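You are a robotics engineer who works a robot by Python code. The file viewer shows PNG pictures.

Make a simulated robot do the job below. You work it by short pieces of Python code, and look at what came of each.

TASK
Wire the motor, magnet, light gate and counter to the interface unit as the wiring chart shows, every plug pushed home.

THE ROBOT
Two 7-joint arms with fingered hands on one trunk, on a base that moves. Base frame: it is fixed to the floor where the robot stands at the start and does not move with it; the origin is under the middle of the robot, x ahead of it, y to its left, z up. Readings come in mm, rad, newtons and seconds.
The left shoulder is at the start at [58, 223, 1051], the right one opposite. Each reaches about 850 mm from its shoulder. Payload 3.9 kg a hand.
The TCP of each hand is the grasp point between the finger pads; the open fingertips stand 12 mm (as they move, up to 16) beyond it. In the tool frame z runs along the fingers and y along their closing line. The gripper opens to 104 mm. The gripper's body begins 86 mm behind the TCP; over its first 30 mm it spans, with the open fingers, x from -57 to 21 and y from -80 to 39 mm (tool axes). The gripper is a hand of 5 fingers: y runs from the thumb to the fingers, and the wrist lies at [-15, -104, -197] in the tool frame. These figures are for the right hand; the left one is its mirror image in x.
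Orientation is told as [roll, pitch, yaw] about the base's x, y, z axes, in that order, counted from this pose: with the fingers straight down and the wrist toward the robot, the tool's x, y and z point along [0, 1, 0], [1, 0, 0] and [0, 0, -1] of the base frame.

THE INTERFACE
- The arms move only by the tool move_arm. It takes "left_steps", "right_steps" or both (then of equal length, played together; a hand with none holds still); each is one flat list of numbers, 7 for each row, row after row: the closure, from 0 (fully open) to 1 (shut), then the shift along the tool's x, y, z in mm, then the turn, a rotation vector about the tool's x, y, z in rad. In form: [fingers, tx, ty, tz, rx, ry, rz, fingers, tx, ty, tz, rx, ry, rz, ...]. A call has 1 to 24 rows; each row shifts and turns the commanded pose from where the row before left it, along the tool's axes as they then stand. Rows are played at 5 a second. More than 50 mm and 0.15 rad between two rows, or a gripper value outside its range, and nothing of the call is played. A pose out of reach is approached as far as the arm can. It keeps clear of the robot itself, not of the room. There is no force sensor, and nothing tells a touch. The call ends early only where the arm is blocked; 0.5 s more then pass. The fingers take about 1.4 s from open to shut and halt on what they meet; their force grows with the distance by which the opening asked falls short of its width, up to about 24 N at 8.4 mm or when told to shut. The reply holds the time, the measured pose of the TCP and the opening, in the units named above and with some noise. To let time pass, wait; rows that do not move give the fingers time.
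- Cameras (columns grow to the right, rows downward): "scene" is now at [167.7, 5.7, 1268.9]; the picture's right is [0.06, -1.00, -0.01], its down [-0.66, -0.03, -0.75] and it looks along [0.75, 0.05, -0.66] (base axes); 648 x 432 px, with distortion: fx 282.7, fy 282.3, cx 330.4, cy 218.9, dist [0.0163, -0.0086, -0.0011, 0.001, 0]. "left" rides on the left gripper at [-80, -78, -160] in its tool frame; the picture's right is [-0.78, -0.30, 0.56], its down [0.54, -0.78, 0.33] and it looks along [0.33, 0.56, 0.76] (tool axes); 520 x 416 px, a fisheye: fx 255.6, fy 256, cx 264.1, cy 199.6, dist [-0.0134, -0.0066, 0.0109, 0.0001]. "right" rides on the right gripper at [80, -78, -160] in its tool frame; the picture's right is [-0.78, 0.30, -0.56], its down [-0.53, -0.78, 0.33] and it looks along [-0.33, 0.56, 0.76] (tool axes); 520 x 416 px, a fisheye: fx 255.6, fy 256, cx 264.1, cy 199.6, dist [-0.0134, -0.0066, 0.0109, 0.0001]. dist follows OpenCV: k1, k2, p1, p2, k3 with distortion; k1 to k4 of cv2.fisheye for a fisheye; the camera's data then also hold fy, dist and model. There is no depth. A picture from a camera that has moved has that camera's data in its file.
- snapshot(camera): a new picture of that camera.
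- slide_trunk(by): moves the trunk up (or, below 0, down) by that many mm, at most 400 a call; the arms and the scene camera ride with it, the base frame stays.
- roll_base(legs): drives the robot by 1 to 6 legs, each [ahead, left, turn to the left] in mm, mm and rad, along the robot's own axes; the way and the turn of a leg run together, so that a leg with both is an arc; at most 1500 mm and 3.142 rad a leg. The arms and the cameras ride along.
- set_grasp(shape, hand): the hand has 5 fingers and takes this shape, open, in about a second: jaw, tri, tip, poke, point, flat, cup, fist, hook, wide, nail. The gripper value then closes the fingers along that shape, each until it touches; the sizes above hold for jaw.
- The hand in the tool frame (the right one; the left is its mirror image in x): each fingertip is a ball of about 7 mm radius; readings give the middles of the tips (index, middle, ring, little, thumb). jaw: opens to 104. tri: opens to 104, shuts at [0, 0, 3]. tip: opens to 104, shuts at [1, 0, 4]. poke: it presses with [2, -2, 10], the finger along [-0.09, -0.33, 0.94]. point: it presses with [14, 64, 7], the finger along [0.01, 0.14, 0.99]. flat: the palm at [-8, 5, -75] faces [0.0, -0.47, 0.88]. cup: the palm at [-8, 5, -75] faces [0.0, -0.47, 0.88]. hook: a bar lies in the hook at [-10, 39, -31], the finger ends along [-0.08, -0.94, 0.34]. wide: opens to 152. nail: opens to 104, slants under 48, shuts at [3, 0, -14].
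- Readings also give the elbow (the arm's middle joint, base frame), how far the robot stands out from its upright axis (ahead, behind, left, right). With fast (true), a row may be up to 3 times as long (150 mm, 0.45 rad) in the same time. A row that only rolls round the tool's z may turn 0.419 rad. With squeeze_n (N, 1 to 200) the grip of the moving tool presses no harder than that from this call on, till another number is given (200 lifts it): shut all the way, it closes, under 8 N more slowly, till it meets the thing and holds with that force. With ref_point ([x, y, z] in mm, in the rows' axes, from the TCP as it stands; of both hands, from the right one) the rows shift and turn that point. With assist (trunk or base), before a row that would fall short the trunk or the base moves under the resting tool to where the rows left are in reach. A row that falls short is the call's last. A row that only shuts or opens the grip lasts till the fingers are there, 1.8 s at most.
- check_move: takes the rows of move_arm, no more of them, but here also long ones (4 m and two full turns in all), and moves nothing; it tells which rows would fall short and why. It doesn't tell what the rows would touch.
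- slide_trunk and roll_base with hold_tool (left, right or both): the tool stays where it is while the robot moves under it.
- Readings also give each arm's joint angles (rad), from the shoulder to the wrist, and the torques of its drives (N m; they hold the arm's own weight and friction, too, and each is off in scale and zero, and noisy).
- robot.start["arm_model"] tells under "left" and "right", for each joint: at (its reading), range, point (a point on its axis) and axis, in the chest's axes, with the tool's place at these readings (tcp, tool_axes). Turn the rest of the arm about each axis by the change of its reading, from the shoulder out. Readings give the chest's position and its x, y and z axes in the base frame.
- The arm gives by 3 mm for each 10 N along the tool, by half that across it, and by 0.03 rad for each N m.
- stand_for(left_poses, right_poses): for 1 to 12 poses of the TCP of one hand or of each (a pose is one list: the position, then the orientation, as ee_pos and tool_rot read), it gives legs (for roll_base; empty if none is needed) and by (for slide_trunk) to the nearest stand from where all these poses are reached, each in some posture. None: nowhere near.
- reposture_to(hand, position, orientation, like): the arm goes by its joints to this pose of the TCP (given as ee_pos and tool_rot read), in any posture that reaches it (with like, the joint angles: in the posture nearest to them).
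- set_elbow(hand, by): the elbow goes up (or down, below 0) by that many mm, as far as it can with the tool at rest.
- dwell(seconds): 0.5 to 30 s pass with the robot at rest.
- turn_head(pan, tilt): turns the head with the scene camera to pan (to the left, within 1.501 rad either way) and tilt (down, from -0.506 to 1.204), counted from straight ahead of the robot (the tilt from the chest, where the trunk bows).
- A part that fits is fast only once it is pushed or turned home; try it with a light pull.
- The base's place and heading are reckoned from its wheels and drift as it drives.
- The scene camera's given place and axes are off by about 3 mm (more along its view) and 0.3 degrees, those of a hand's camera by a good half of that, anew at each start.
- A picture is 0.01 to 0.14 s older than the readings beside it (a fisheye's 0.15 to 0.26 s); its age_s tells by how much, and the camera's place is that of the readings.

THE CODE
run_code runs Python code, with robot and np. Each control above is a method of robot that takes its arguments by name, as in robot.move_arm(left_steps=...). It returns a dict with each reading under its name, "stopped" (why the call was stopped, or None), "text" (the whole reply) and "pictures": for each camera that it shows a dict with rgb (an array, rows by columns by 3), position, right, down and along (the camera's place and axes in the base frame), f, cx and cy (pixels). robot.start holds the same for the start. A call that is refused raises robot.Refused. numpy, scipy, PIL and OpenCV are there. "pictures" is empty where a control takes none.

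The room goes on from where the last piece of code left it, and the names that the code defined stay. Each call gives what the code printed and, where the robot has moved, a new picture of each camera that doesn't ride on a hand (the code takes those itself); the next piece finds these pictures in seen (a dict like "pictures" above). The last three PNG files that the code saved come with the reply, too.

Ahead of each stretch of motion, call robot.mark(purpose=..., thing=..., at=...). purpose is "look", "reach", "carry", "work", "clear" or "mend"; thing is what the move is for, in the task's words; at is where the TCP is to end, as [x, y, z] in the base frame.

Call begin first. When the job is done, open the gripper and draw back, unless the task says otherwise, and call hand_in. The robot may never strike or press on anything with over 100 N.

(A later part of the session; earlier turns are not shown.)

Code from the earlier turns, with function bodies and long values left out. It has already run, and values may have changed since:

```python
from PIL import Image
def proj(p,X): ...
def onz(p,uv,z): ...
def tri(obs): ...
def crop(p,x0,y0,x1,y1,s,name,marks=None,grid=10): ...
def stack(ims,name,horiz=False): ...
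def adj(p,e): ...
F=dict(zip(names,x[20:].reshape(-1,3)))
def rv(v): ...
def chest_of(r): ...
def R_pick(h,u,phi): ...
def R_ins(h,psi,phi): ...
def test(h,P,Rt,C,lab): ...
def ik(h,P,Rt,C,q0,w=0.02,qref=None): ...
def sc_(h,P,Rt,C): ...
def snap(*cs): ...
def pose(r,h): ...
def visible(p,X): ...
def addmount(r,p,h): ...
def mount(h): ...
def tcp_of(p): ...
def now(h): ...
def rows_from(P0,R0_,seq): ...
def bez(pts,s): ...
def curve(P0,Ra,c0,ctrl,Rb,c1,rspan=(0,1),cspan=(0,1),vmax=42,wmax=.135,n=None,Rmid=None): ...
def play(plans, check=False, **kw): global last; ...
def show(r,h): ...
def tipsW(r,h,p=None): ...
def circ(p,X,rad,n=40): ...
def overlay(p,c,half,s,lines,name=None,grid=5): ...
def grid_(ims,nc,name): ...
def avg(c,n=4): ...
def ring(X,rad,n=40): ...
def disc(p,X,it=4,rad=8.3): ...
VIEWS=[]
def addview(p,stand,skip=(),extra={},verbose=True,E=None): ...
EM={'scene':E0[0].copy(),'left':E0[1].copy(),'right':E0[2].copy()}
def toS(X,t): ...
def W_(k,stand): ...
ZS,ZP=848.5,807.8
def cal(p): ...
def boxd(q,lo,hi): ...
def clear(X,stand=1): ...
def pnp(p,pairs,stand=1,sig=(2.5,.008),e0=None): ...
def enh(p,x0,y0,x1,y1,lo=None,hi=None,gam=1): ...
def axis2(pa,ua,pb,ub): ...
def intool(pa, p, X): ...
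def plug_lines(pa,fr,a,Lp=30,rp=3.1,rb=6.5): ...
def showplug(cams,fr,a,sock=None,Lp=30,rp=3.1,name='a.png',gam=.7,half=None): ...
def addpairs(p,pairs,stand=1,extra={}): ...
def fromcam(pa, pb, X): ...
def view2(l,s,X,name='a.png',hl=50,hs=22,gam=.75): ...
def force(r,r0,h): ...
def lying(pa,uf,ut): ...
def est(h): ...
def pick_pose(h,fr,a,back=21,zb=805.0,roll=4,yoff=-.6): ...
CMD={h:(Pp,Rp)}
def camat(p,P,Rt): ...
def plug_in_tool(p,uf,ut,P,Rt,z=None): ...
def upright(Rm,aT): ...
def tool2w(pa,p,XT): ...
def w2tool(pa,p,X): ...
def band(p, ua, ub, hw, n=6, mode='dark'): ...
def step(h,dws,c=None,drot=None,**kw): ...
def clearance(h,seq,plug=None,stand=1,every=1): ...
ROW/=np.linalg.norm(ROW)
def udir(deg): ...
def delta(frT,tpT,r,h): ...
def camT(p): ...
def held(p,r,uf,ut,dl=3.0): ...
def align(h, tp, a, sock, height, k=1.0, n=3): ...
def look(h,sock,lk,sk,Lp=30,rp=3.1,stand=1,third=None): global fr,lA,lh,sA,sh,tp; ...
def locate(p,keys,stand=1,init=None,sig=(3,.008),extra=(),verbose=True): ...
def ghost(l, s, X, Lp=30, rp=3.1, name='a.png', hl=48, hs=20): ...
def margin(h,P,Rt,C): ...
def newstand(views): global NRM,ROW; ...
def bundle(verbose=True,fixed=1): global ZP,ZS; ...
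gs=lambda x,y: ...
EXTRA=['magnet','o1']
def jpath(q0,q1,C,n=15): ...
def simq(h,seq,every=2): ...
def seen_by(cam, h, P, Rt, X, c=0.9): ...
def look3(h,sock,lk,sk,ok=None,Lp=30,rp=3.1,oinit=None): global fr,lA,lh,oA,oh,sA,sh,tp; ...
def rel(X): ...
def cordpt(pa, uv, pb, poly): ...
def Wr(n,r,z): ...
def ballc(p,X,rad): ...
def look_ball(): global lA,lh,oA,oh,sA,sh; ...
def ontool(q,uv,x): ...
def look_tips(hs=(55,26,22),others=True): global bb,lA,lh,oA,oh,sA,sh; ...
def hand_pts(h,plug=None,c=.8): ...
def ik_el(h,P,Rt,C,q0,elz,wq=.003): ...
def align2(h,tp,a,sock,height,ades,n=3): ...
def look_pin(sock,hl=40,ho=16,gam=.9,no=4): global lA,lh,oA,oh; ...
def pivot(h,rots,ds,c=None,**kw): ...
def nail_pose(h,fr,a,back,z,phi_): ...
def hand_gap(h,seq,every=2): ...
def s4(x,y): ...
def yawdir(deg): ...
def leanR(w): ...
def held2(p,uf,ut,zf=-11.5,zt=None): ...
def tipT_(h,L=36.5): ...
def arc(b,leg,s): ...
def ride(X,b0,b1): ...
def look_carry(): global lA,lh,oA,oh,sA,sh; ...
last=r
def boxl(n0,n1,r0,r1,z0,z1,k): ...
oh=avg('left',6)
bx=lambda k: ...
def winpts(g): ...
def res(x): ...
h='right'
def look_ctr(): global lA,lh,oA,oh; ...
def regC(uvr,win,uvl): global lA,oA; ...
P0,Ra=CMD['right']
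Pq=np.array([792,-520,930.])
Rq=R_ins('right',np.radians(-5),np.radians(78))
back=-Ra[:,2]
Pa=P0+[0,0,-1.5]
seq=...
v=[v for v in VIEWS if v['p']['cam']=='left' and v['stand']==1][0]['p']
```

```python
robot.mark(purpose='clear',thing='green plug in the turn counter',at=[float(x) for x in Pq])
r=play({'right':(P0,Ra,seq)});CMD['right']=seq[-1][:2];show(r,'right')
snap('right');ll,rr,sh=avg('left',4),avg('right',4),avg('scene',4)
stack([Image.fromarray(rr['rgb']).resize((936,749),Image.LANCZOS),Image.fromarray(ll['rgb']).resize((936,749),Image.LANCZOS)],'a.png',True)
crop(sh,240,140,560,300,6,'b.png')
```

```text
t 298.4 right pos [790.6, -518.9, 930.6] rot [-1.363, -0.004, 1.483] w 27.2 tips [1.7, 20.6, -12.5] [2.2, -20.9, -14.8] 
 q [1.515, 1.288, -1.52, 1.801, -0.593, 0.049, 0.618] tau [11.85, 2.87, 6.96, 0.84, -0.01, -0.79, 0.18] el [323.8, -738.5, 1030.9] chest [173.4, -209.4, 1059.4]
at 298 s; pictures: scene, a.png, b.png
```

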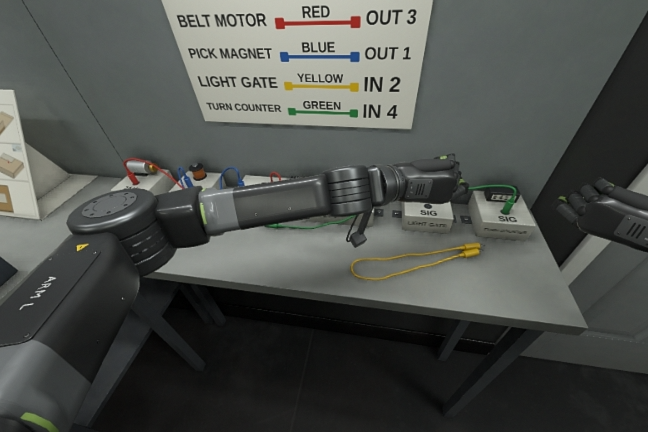

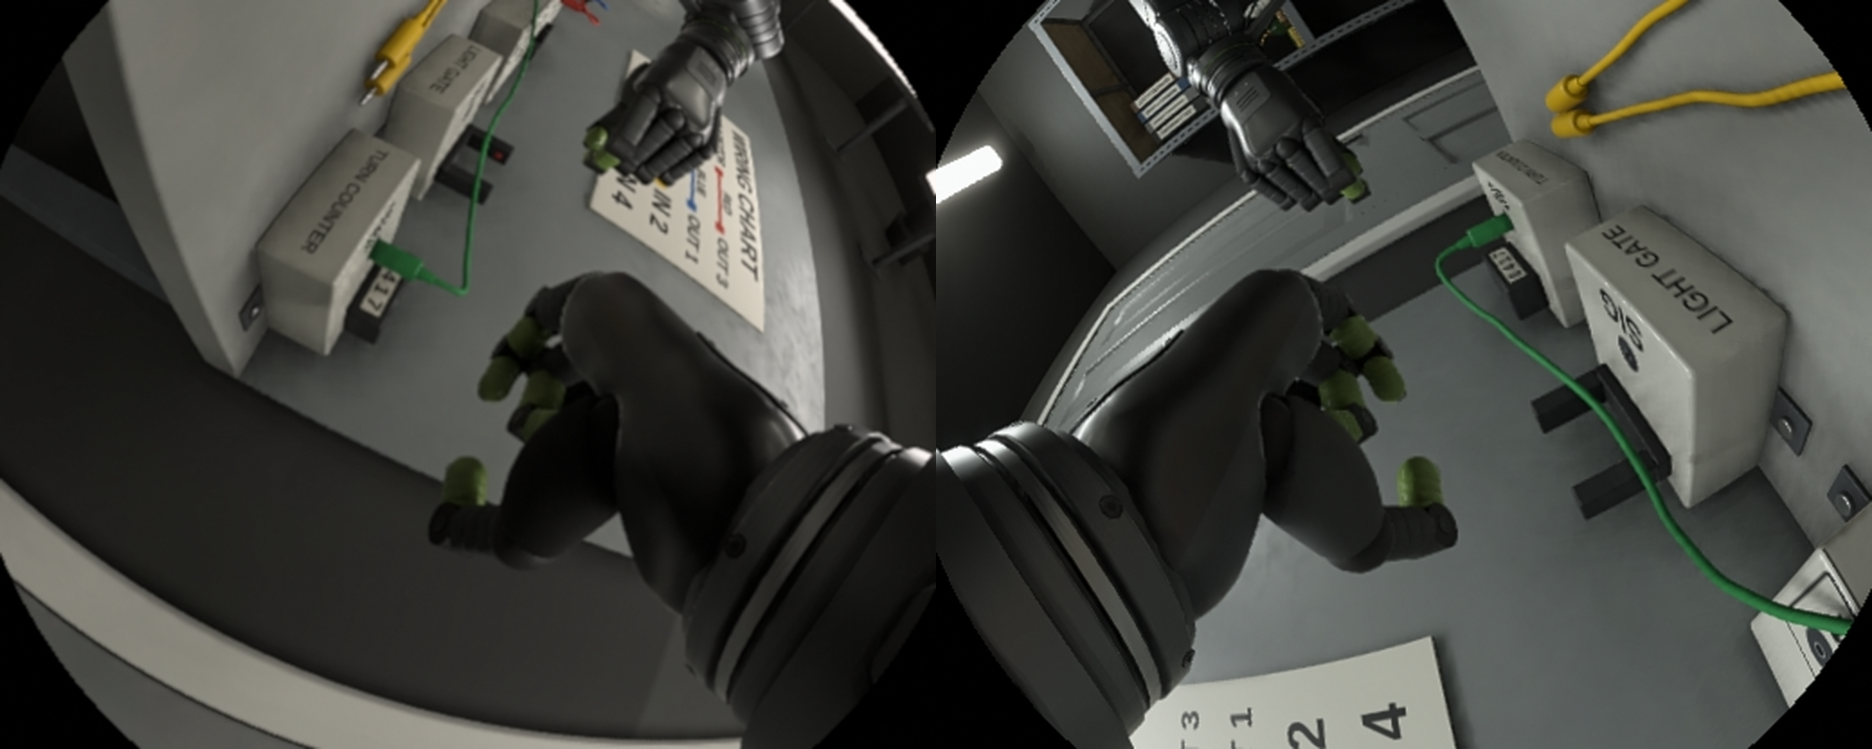

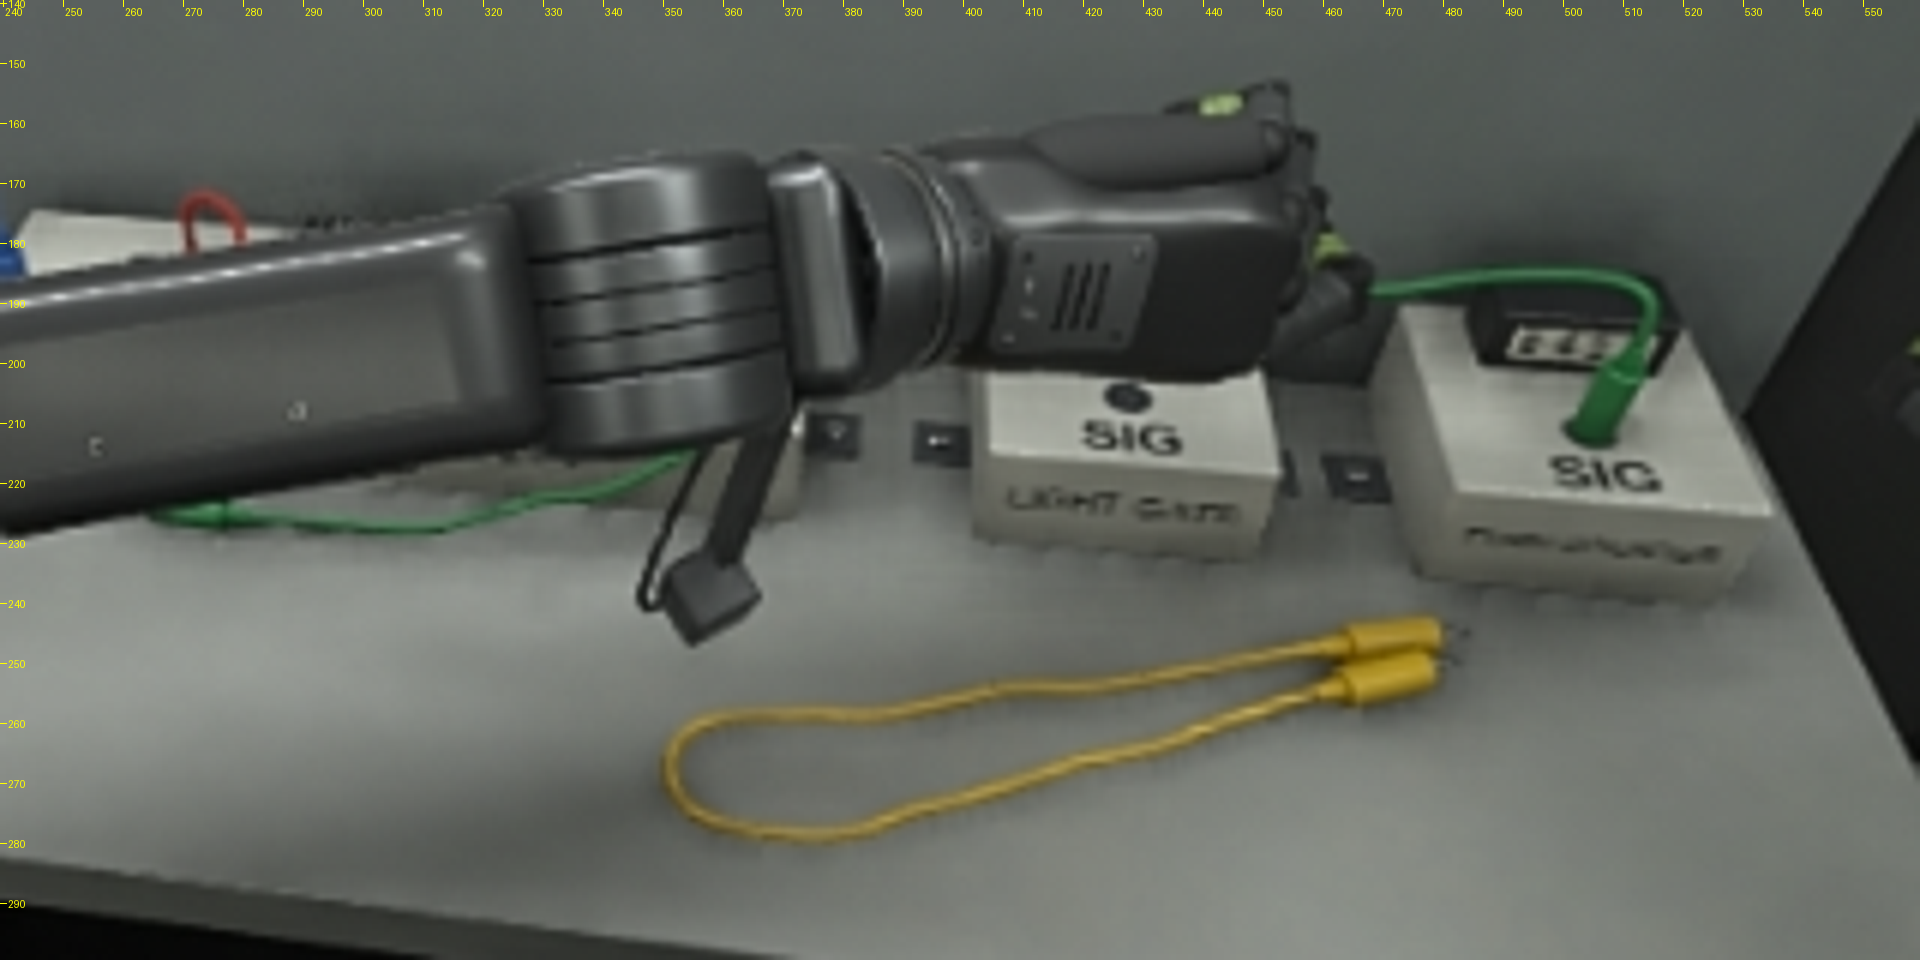

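```python
LA,_=locate(ll,['gate'],sig=(1.5,.004));RA=cal(rr);sA,_=locate(sh,['gate'],sig=(1.5,.003))
grR=np.array([(463,292),(468,250),(475,200),(483,150),(497,115),(515,85),(529,50),(537,15),(540,0)])/1.8
for uv in np.array([(1441,268),(1470,305),(1520,345),(1565,380),(1605,420),(1640,465),(1670,525),(1710,578),(1760,605),(1820,620)]):
    X,d=cordpt(LA,(uv-[936,0])/1.8,RA,grR);print(uv,rel(X).round(1),round(d,1))
print({k:rel(F[k]).round(1) for k in ['i2','i4','gate','counter']})
a_=crop(enh(sh,452,235,492,265,gam=.9),452,235,492,265,22,None,grid=5)
b_=crop(enh(ll,330,30,390,85,gam=.9),330,30,390,85,12,None,grid=5)
stack([a_,b_],'a.png',True)
```

```text
left d [ 0.11 -0.21 -0.06  0.27  0.19 -0.13] {'gate': [0.0, -0.0]}
no sockets found
scene d [0. 0. 0. 0. 0. 0.] {}
[1441  268] [  -0.4 -451.6  904.5] 0.0
[1470  305] [  13.8 -418.5  899.1] 0.0
[1520  345] [  14.9 -366.1  885.3] 0.1
[1565  380] [  13.5 -328.2  875.2] 0.1
[1605  420] [   7.1 -292.7  870.6] 0.1
[1640  465] [   1.3 -263.3  869.3] 0.1
[1670  525] [  15.7 -241.6  868.1] 0.0
[1710  578] [   7.3 -213.9  866.3] 0.1
[1760  605] [ -15.  -194.5  862. ] 0.1
[1820  620] [ -32.1 -180.8  855.3] 0.1
{'i2': array([ -0.1, -95. , 847.1]), 'i4': array([  -0.1, -172.8,  847.2]), 'gate': array([   0.1, -312.8,  847.2]), 'counter': array([   0.3, -467.7,  847.2])}
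at 298 s; pictures: a.png
```

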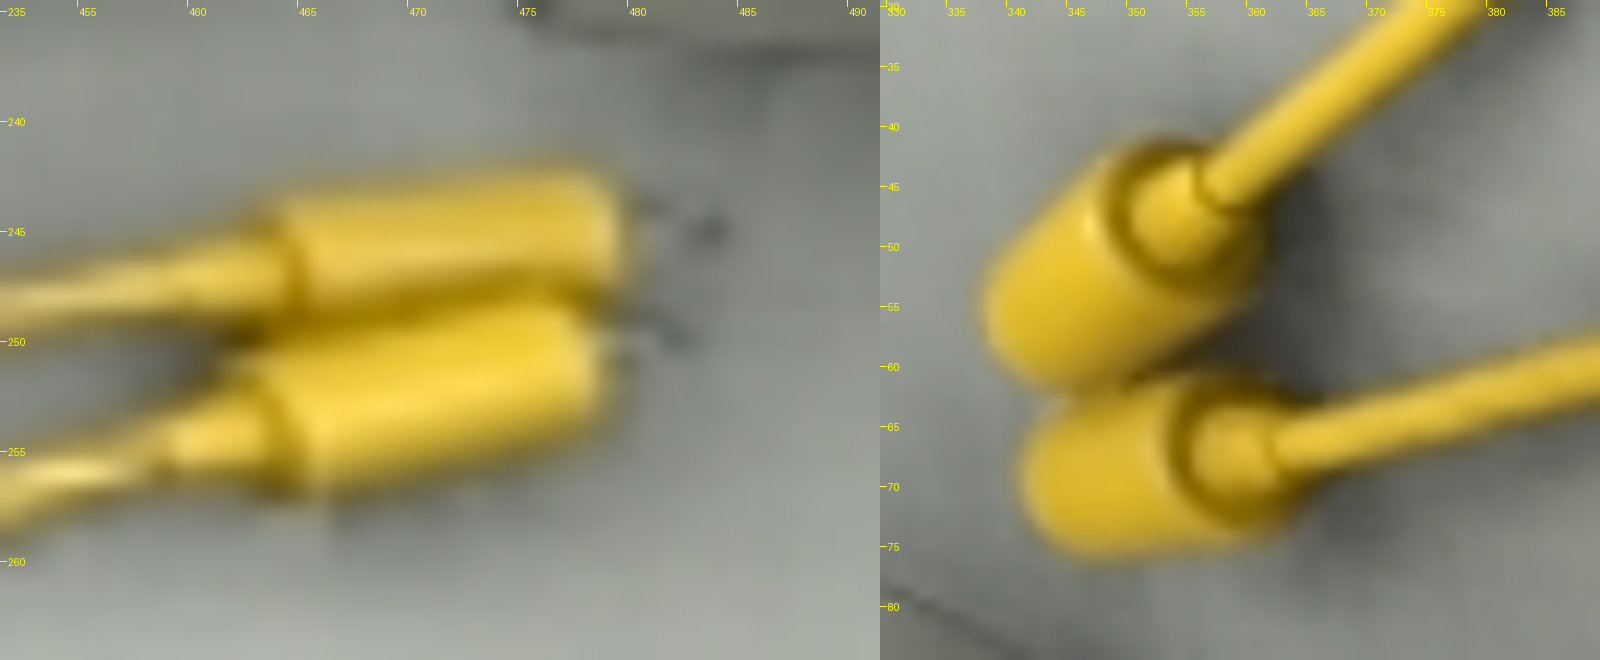

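```python
sA=cal(sh)
Y={}
for k,us,ul in [('Ff',(478.7,245),(346.5,69)),('Fr',(464.3,246.3),(359.5,67)),('Nf',(478,251.2),(344.5,55)),('Nr',(463.6,254.2),(354.3,47.7))]:
    X,e=tri([(sA,us),(LA,ul)]);Y[k]=onz(sA,us,ZP);print(k,rel(X).round(1),e,rel(Y[k]).round(1))
ycord=[(455,247.5),(440,250.5),(422,253.7),(405,254.3),(388,258),(370,258.2),(358,259.3),(352,263.5),(351.3,268),(354,274.5),(363,278),(374,278.8),(383,277.5),(392,274),(404,271.5),(418,267),(432,264),(445,259),(455,256)]
for uv in ycord: print(uv,rel(onz(sA,uv,802)).round(0))
for uv in [(265,224.7),(277,225.5),(295,227),(310,227.5),(328,222.5),(340,221.5)]: print('g',rel(onz(sA,uv,803)).round(0))
print(rel(F['yF_c']),rel(F['yN_c']))
```

```text
Ff [ -66.3 -416.5  807.7] [array([-0.1,  0.5]), array([-0.3,  0.8])] [ -64.  -417.3  806.6]
Fr [ -73.3 -387.8  806.7] [array([-0.1,  0.6]), array([-0.5,  1.2])] [ -71.5 -388.2  806.6]
Nf [ -81.7 -412.9  805.8] [array([-0.1,  0.4]), array([-0.3,  0.7])] [ -81.3 -412.8  806.6]
Nr [ -93.5 -383.5  806.4] [array([-0.1,  0.2]), array([-0.1,  0.3])] [ -93.3 -383.6  806.6]
(455, 247.5) [ -73. -371.  802.]
(440, 250.5) [ -86. -340.  802.]
(422, 253.7) [ -99. -303.  802.]
(405, 254.3) [-106. -269.  802.]
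(388, 258) [-120. -235.  802.]
(370, 258.2) [-126. -199.  802.]
(358, 259.3) [-132. -175.  802.]
(352, 263.5) [-144. -164.  802.]
(351.3, 268) [-156. -164.  802.]
(354, 274.5) [-170. -171.  802.]
(363, 278) [-176. -189.  802.]
(374, 278.8) [-175. -210.  802.]
(383, 277.5) [-169. -227.  802.]
(392, 274) [-159. -244.  802.]
(404, 271.5) [-149. -267.  802.]
(418, 267) [-135. -294.  802.]
(432, 264) [-123. -321.  802.]
(445, 259) [-107. -348.  802.]
(455, 256) [ -96. -368.  802.]
g [-61.  50. 803.]
g [-60.  21. 803.]
g [-59. -22. 803.]
g [-56. -57. 803.]
g [-35. -95. 803.]
g [ -28. -123.  803.]
[ -69.47 -405.55  806.6 ] [-102.06 -408.92  806.57]
at 298 s; pictures: none, as the robot has not moved
```

```python
h='left';CMD['left']=(CMD['left'][0],CMD['left'][1]);Pl,Rl=CMD['left']
uF=Y['Ff']-Y['Fr'];uF/=np.linalg.norm(uF);print(uF)
Rk=R_pick('left',uF,np.radians(85))@rv([np.radians(-7),0,0]);print(Rk@[0,35,0],Rk@[0,-35,0])
tipK=np.array([-.8,35,3.]);S=Wr(-89.5,-360,808.3)
Ph=S+[0,0,28]-Rk@tipK
seq=curve(Pl,Rl,.74,[np.array([745,-290,965.]),Ph+[0,0,75],Ph],Rk,.45,rspan=(0,.85),cspan=(.3,.9))
print(len(seq),Ph,play({'left':(Pl,Rl,seq)},check=True));simq('left',seq,3);clearance('left',seq,None,every=2);print(hand_gap('left',seq))
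```

```text
[ 0.3  -0.95  0.  ]
[32.99 10.9   4.25] [-32.99 -10.9   -4.25]
21 [ 700.82 -335.43  834.95] every row is in reach
left fingertips at the last pose, as now bent (base frame): [[718.0, -330.0, 852.0], [687.0, -326.0, 881.0], [678.0, -311.0, 887.0], [673.0, -301.0, 892.0], [679.0, -343.0, 848.0]]
0 [ 1.51  0.45 -1.44  1.63  0.45 -0.34 -0.47] 0.0 [506. 140. 991.]
3 [ 1.29  0.33 -1.18  1.77  0.18 -0.76 -0.17] 0.0 [498. 103. 925.]
6 [ 1.18  0.15 -1.07  1.8  -0.02 -1.11  0.08] 0.0 [492.  48. 890.]
9 [ 1.11 -0.03 -1.01  1.76 -0.18 -1.4   0.3 ] 0.0 [482. -12. 872.]
12 [ 1.07 -0.2  -0.94  1.65 -0.29 -1.61  0.52] 0.0 [467. -65. 867.]
15 [ 1.03 -0.34 -0.85  1.53 -0.36 -1.75  0.74] 0.0 [ 451. -107.  867.]
18 [ 1.05 -0.39 -0.79  1.4  -0.29 -1.87  1.04] 0.0 [ 450. -122.  878.]
20 [ 0.99 -0.38 -0.82  1.39 -0.31 -1.82  1.09] 0.0 [ 440. -119.  861.]
0 [ 805. -275.  946.] 0.74 [(54.5, 'ipT', 'gatetop'), (61.1, 'tipT', 'gatetop'), (70.1, 'tipI', 'gatetop')]
2 [ 788. -280.  949.] 0.74 [(72.3, 'ipT', 'gatetop'), (78.2, 'tipT', 'gatetop'), (81.7, 'cam', 'table')]
4 [ 773. -287.  948.] 0.74 [(86.7, 'ipT', 'gate'), (94.3, 'tipT', 'gate'), (96.7, 'cam', 'table')]
6 [ 758. -294.  945.] 0.74 [(91.5, 'ipT', 'gate'), (97.8, 'tipT', 'gate'), (105.2, 'tipI', 'gatetop')]
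8 [ 745. -301.  938.] 0.7 [(98.7, 'ipT', 'gate'), (101.3, 'tipT', 'gate'), (108.2, 'tipI', 'gate')]
10 [ 734. -309.  928.] 0.65 [(104.5, 'ipT', 'table'), (104.5, 'tipI', 'gate'), (105.3, 'tipT', 'gate')]
12 [ 724. -316.  916.] 0.61 [(94.9, 'ipT', 'table'), (97.2, 'tipI', 'gate'), (101.9, 'dipI', 'gate')]
14 [ 715. -323.  902.] 0.57 [(85.1, 'ipT', 'table'), (86.5, 'tipI', 'gate'), (88.5, 'dipI', 'gate')]
16 [ 709. -328.  886.] 0.52 [(71.9, 'dipI', 'gate'), (73.7, 'tipI', 'gate'), (75.6, 'ipT', 'table')]
18 [ 704. -332.  869.] 0.48 [(55.1, 'dipI', 'gate'), (61.6, 'tipI', 'gate'), (65.8, 'ipT', 'table')]
20 [ 701. -335.  835.] 0.45 [(32.7, 'ipT', 'table'), (37.5, 'tipT', 'table'), (40.6, 'dipI', 'gate')]
[133, 125, 119, 115, 111, 109, 108, 110, 91, 81, 68]
at 298 s; pictures: scene
```

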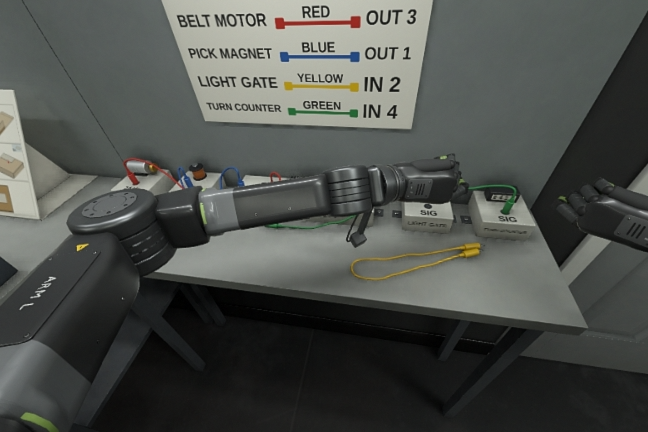

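```python
uK=-yawdir(0)*0+np.array([.2,-.98,0]);Rk=R_pick('left',uK,np.radians(85))@rv([np.radians(7),0,0]);print(Rk@[0,35,0])
Ph=S+[0,0,28]-Rk@tipK
seq=curve(Pl,Rl,.74,[np.array([750,-290,965.]),Ph+[10,0,75],Ph],Rk,.45,rspan=(0,.85),cspan=(.3,.9))
rk=[(X-Rk@tipK,Rk,.45) for X in [S,Wr(-103,-392,808.3),Wr(-132,-402,808.3),Wr(-132,-402,835)]]
Pp,Rp=nail_pose('left',Y['Ff'],uF,21,807,np.radians(85))
Pn,Rn=nail_pose('left',Wr(-140,-415,807),-ROW,21,807,np.radians(85))
full=seq[1::2]+[seq[-1]]+rk+[(Pp+[0,0,30],Rp,.7),(Pp,Rp,.7),(Pp+[0,0,30],Rp,.7),(Pn,Rn,.7)]
print(play({'left':(Pl,Rl,full)},check=True))
C=chest_of(last);q0=np.array(last['left_joint angles'])
for nm,(P,Rt) in dict(rake=rk[2][:2],far=(Pp,Rp),near=(Pn,Rn)).items():
    for ez in (880,950,1020,1090):
        print(nm,ez,ik_el('left',P,Rt,C,q0,ez))
clearance('left',[(Pp,Rp,.75)])
```

```text
[34.11  6.58 -4.25]
every row is in reach
left fingertips at the last pose, as now bent (base frame): [[706.0, -360.0, 806.0], [681.0, -348.0, 839.0], [677.0, -332.0, 845.0], [675.0, -320.0, 851.0], [664.0, -363.0, 807.0]]
rake 880 (array([ 1.07, -0.38, -0.87,  1.31,  0.05, -1.86,  1.15]), np.float64(0.005116363935322658), array([ 453.73, -119.99,  880.34]))
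rake 950 (array([ 1.38, -0.21, -1.25,  1.31,  0.58, -1.74,  1.51]), np.float64(0.005789291821082163), array([508.69, -71.93, 949.87]))
rake 1020 (array([ 1.63, -0.17, -1.54,  1.31,  0.93, -1.56,  1.7 ]), np.float64(0.006102948298099549), array([ 527.58,  -59.36, 1019.73]))
rake 1090 (array([ 1.86, -0.2 , -1.83,  1.31,  1.22, -1.34,  1.82]), np.float64(0.005972587937240701), array([ 525.45,  -67.46, 1089.56]))
far 880 (array([ 1.2 , -0.39, -0.86,  0.94, -0.  , -1.58,  1.22]), np.float64(0.5894297375868354), array([ 472.63, -123.35,  913.8 ]))
far 950 (array([ 1.36, -0.3 , -1.18,  0.94,  0.36, -1.54,  1.41]), np.float64(0.004060273336588507), array([499.58, -99.03, 949.95]))
far 1020 (array([ 1.63, -0.26, -1.65,  0.94,  0.87, -1.38,  1.64]), np.float64(0.00536098770372965), array([ 519.55,  -88.04, 1019.5 ]))
far 1090 (array([ 1.88, -0.34, -2.12,  0.94,  1.36, -1.13,  1.76]), np.float64(0.010406427076597141), array([ 511.47, -109.79, 1088.91]))
near 880 (array([ 1.12, -0.22, -1.04,  1.37,  0.18, -1.67,  1.16]), np.float64(0.004406961597825387), array([474.48, -71.39, 880.06]))
near 950 (array([ 1.39, -0.11, -1.38,  1.37,  0.56, -1.56,  1.46]), np.float64(0.005547895734589595), array([515.93, -40.6 , 949.79]))
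near 1020 (array([ 1.63, -0.1 , -1.66,  1.37,  0.84, -1.4 ,  1.65]), np.float64(0.0060753242094914285), array([ 531.92,  -36.92, 1019.62]))
near 1090 (array([ 1.87, -0.16, -1.95,  1.37,  1.09, -1.18,  1.81]), np.float64(0.0067263273727772785), array([ 528.7 ,  -53.68, 1089.4 ]))
0 [ 757. -360.  792.] 0.75 [(-3.7, 'ipT', 'table'), (-2.2, 'tipI', 'table'), (-1.5, 'tipT', 'table')]
at 298 s; pictures: scene
```

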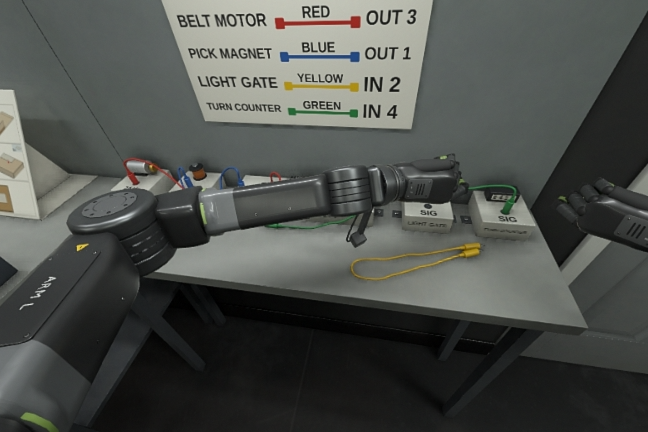

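```python
robot.mark(purpose='reach',thing='yellow lead: part its two plugs',at=[float(x) for x in S-Rk@tipK])
r=play({'left':(Pl,Rl,seq)});CMD['left']=seq[-1][:2];show(r,'left');print(r['left_fingertips'])
snap('left');ll,rr,sh=avg('left',4),avg('right',3),avg('scene',3)
Image.fromarray(ll['rgb']).resize((1560,1248),Image.LANCZOS).save('a.png')
```

```text
t 303.0 left pos [699.4, -332.0, 843.1] rot [-0.082, 0.122, 0.191] w 56.9 tips [0.3, 35.4, -7.1] [-0.3, -35.2, -7.4] 
 q [1.487, -0.098, -1.248, 1.328, 0.71, -1.709, 1.45] tau [14.29, -1.17, 3.42, 1.33, -0.7, 0.22, -0.23] el [524.8, -32.9, 980.2] chest [173.9, -210.2, 1059.2]
[[0.3, 35.4, -7.1], [8.7, -4.1, -48.3], [25.2, -7.1, -55.1], [36.2, -7.9, -62.1], [-0.3, -35.2, -7.4]]
at 303 s; pictures: scene, a.png
```

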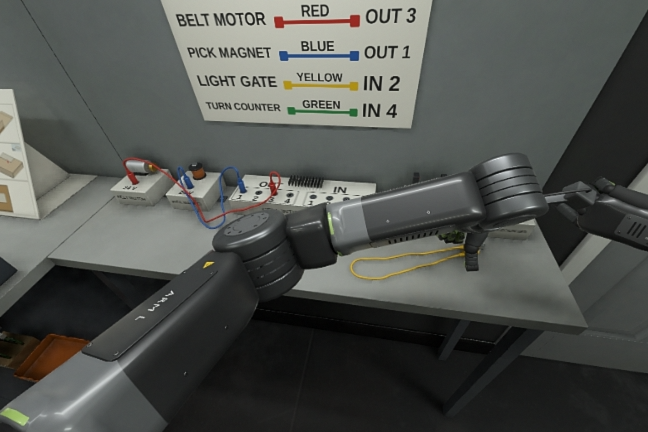

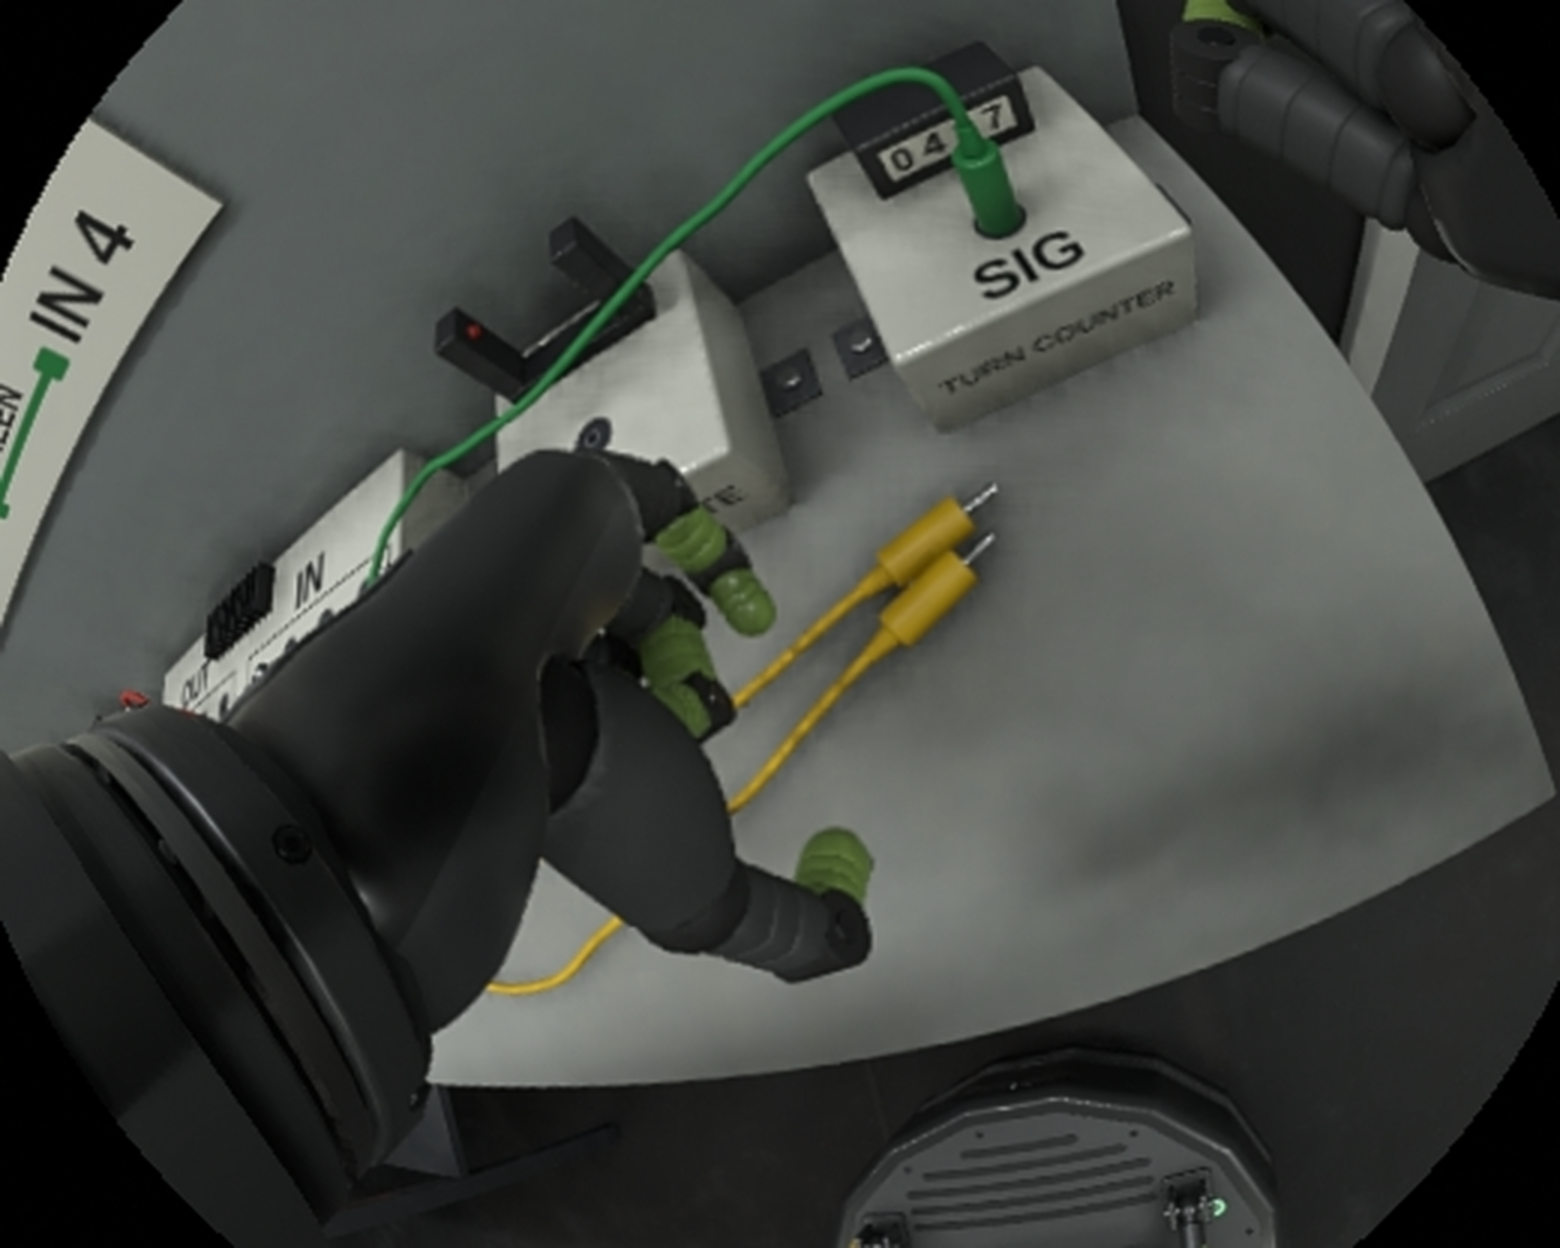

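```python
LA,_=locate(ll,['gate'],sig=(1.5,.004))
overlay(enh(LA,245,150,345,250,gam=.9),(295,200),50,14,[(ring(S,7),(0,255,255))],'a.png')
c=proj(LA,F['counter'])[0];overlay(LA,c,25,14,[(ring(F['counter'],8.2),(0,255,255))],'b.png')
print(rel(tool2w(LA,ll,np.array([.3,35.4,-7.1]))),CMD['left'][0]-tool2w(LA,ll,np.zeros(3)))
```

```text
no sockets found
left d [0. 0. 0. 0. 0. 0.] {}
[ -88.54 -358.51  846.19] [ 0.34  0.67 -0.11]
at 303 s; pictures: a.png, b.png
```

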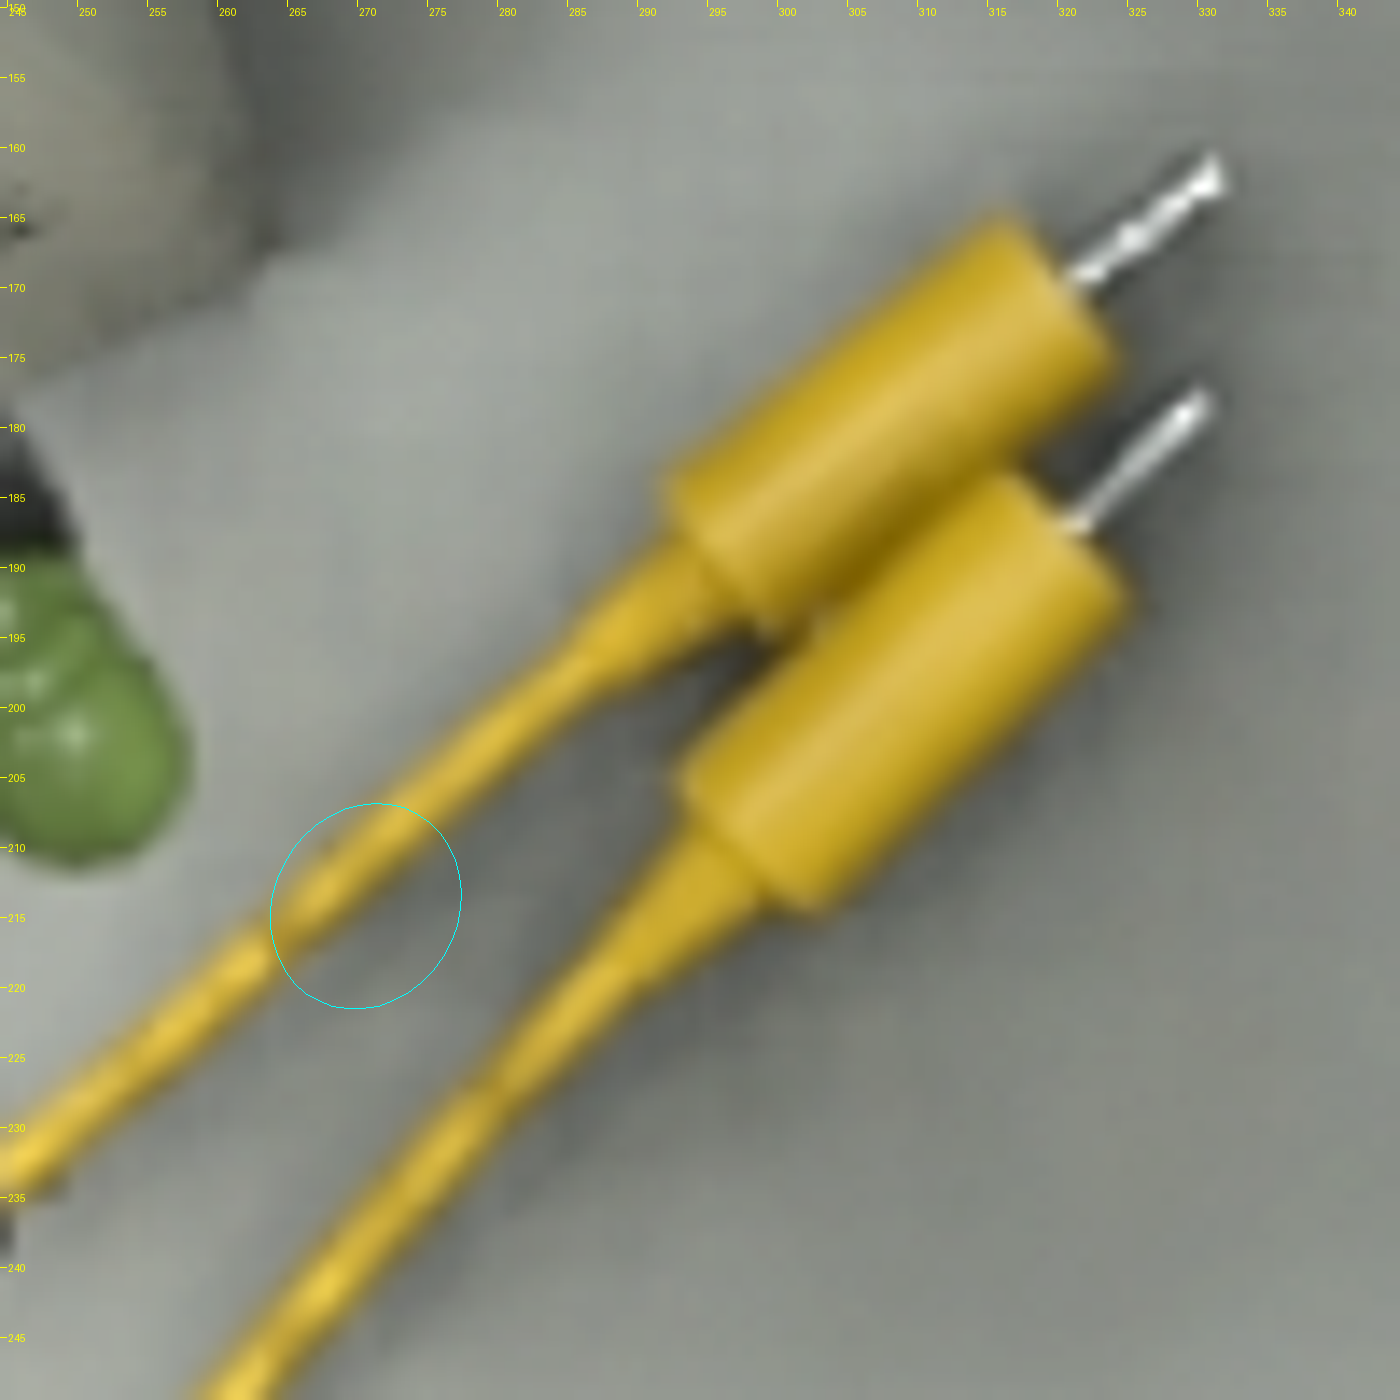

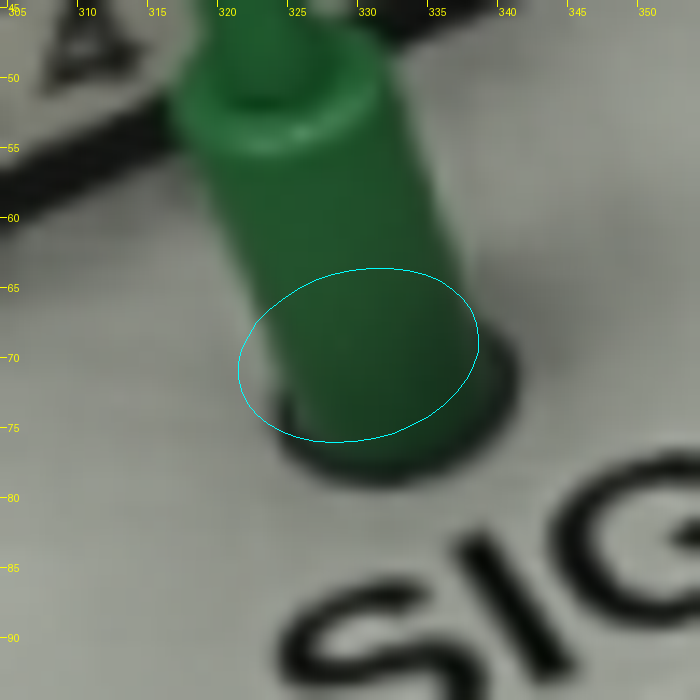

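```python
crop(enh(ll,183,130,213,160,gam=.9),183,130,213,160,24,'a.png',grid=5)
print(proj(cal(ll),F['gate']))
d,e=pnp(ll,[('gate',(198.2,145.2),.3),('counter',(333,72.8),.3)],sig=(1.5,.004));LA=adj(ll,EM['left']+d);print(d*[1,1,1,1e3,1e3,1e3],e)
for k,uv in dict(Ff=(319.5,170.5),Fr=(295.5,189.5),Ft=(331,162),Nf=(320.5,188),Nr=(297,210),Nt=(330.5,178)).items():
    Y[k]=onz(LA,uv,ZP);print(k,rel(Y[k]).round(1))
for uv,z in [((286.5,197),805.5),((272,208.5),803.5),((261,218.5),802.5),((245,233),802)]: print('far',rel(onz(LA,uv,z)).round(1))
for uv,z in [((288.5,218.5),805.5),((275,233),803.5),((261,248.5),802.5)]: print('near',rel(onz(LA,uv,z)).round(1))
B=tool2w(LA,ll,np.array([.3,35.4,-7.1]));print(rel(B),CMD['left'][0]-tool2w(LA,ll,np.zeros(3)))
```

```text
[[194.08 144.37]]
[-2.77 -0.4  -3.64  0.97 -1.84 -4.35] [[-0.06  0.11]
 [ 0.01 -0.13]]
Ff [ -65.9 -414.9  806.6]
Fr [ -73.8 -387.1  806.6]
Ft [ -62.7 -428.1  806.6]
Nf [ -82.6 -409.9  806.6]
Nr [ -93.4 -382.5  806.6]
Nt [ -77.4 -421.9  806.6]
far [ -76.7 -376.2  805.5]
far [ -80.9 -358.2  803.5]
far [ -85.7 -343.9  802.5]
far [ -93.4 -322.7  802. ]
near [ -97.6 -372.   805.5]
near [-105.3 -354.6  803.5]
near [-114.6 -336.2  802.5]
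[ -88.83 -357.23  850.86] [ 0.66 -0.45 -4.68]
at 303 s; pictures: a.png
```

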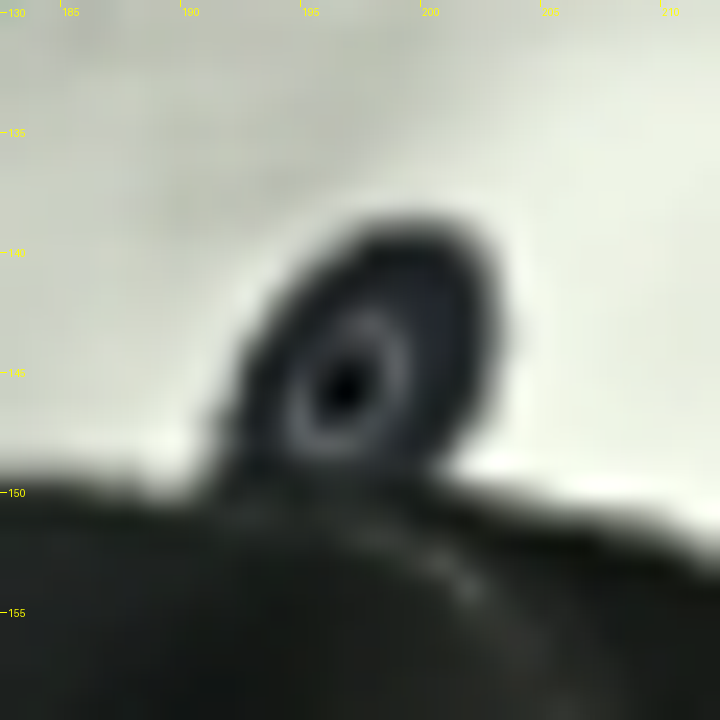

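```python
d,e=pnp(ll,[('gate',(197.1,145.4),.3),('counter',(333,72.6),.4)],sig=(1.5,.004));LA=adj(ll,EM['left']+d);print(d*[1,1,1,1e3,1e3,1e3],e)
for k,uv in dict(Ff=(319.5,170.5),Fr=(295.5,189.5),Ft=(331,162),Nf=(320.5,188),Nr=(297,210),Nt=(330.5,178)).items():
    Y[k]=onz(LA,uv,ZP);print(k,rel(Y[k]).round(1))
print(np.linalg.norm(Y['Ff']-Y['Fr']),np.linalg.norm(Y['Nf']-Y['Nr']))
for uv,z in [((286.5,197),805.5),((272,208.5),803.5),((261,218.5),802.5),((245,233),802)]: print('far',rel(onz(LA,uv,z)).round(1))
for uv,z in [((288.5,218.5),805.5),((275,233),803.5),((261,248.5),802.5)]: print('near',rel(onz(LA,uv,z)).round(1))
B=tool2w(LA,ll,np.array([.3,35.4,-7.1]));print(rel(B),CMD['left'][0]-tool2w(LA,ll,np.zeros(3)))
print(ll['r']['left_ee_pos'],ll['r']['left_tool_rot'],ll['position'],CMD['left'][0]+CMD['left'][1]@[-80,-78,-160],ll['r']['robot x, y, heading'],ll['r']['chest axes'])
RA=cal(rr);c=proj(RA,B)[0];print(c)
overlay(enh(RA,int(c[0])-45,max(0,int(c[1])-45),int(c[0])+45,int(c[1])+45,gam=.7),c,45,10,[(ballc(RA,B,7),(0,255,255)),(ballc(RA,B-[0,0,4],7),(255,0,255)),(np.array([Y['Nr'],Y['Nf'],Y['Nt']]),(255,0,0)),(np.array([Y['Fr'],Y['Ff'],Y['Ft']]),(255,0,0))],'a.png')
```

```text
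[-2.22 -0.9  -1.68  1.54 -1.3  -5.16] [[-0.02  0.1 ]
 [-0.02 -0.27]]
Ff [ -65.5 -415.3  806.6]
Fr [ -73.4 -387.7  806.6]
Ft [ -62.3 -428.3  806.6]
Nf [ -82.1 -410.3  806.6]
Nr [ -92.9 -383.1  806.6]
Nt [ -77.  -422.2  806.6]
28.66920774338032 29.263060087752088
far [ -76.3 -376.9  805.5]
far [ -80.4 -359.   803.5]
far [ -85.2 -344.8  802.5]
far [ -92.9 -323.8  802. ]
near [ -97.  -372.8  805.5]
near [-104.6 -355.5  803.5]
near [-113.9 -337.2  802.5]
[ -87.64 -357.39  849.07] [-0.54 -0.35 -2.87]
Traceback (most recent call last):
  File "code227", line 8, in <module>
    print(ll['r']['left_ee_pos'],ll['r']['left_tool_rot'],ll['position'],CMD['left'][0]+CMD['left'][1]@[-80,-78,-160],ll['r']['robot x, y, heading'],ll['r']['chest axes'])
          ~~~~~~~^^^^^^^^^^^^^^^
KeyError: 'left_ee_pos'
at 303 s; pictures: none, as the robot has not moved
```

```python
B=B-[0,0,.7];S=Wr(-92,-358,808.2);d0=S-B
robot.mark(purpose='work',thing='near yellow plug: rake it clear of the far one',at=[float(x) for x in CMD['left'][0]+Wr(-136,-402,808.2)-B])
r_free=last
pts=[B+d0*[.8,.8,.4],B+d0*[1,1,.75],B+d0*[1,1,.93],S,Wr(-95,-367,808.2),Wr(-101,-379,808.2),Wr(-109,-391,808.2),Wr(-119,-398,808.2),Wr(-129,-401,808.2),Wr(-136,-402,808.2)]
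r=step('left',np.diff([B]+pts,axis=0))
snap('left');ll=avg('left',3);crop(ll,180,100,380,300,6,'a.png')
```

```text
moved [-45.  -47.5 -37.4] asked [-45.84 -47.2  -40.17] lag [-0.27 -1.41  2.42] F [-2.68  1.45 -3.56]
t 305.4 left pos [654.4, -379.5, 805.7] rot [-0.084, 0.115, 0.193] w 57.3 tips [0.0, 36.9, -7.4] [-0.3, -35.2, -7.4] 
 q [1.583, -0.182, -1.527, 1.326, 0.873, -1.588, 1.707] tau [11.83, -2.06, 2.99, 0.73, 0.22, -0.24, -0.25] el [522.6, -62.2, 1005.3] chest [173.4, -210.3, 1059.3]
at 306 s; pictures: scene, a.png
```

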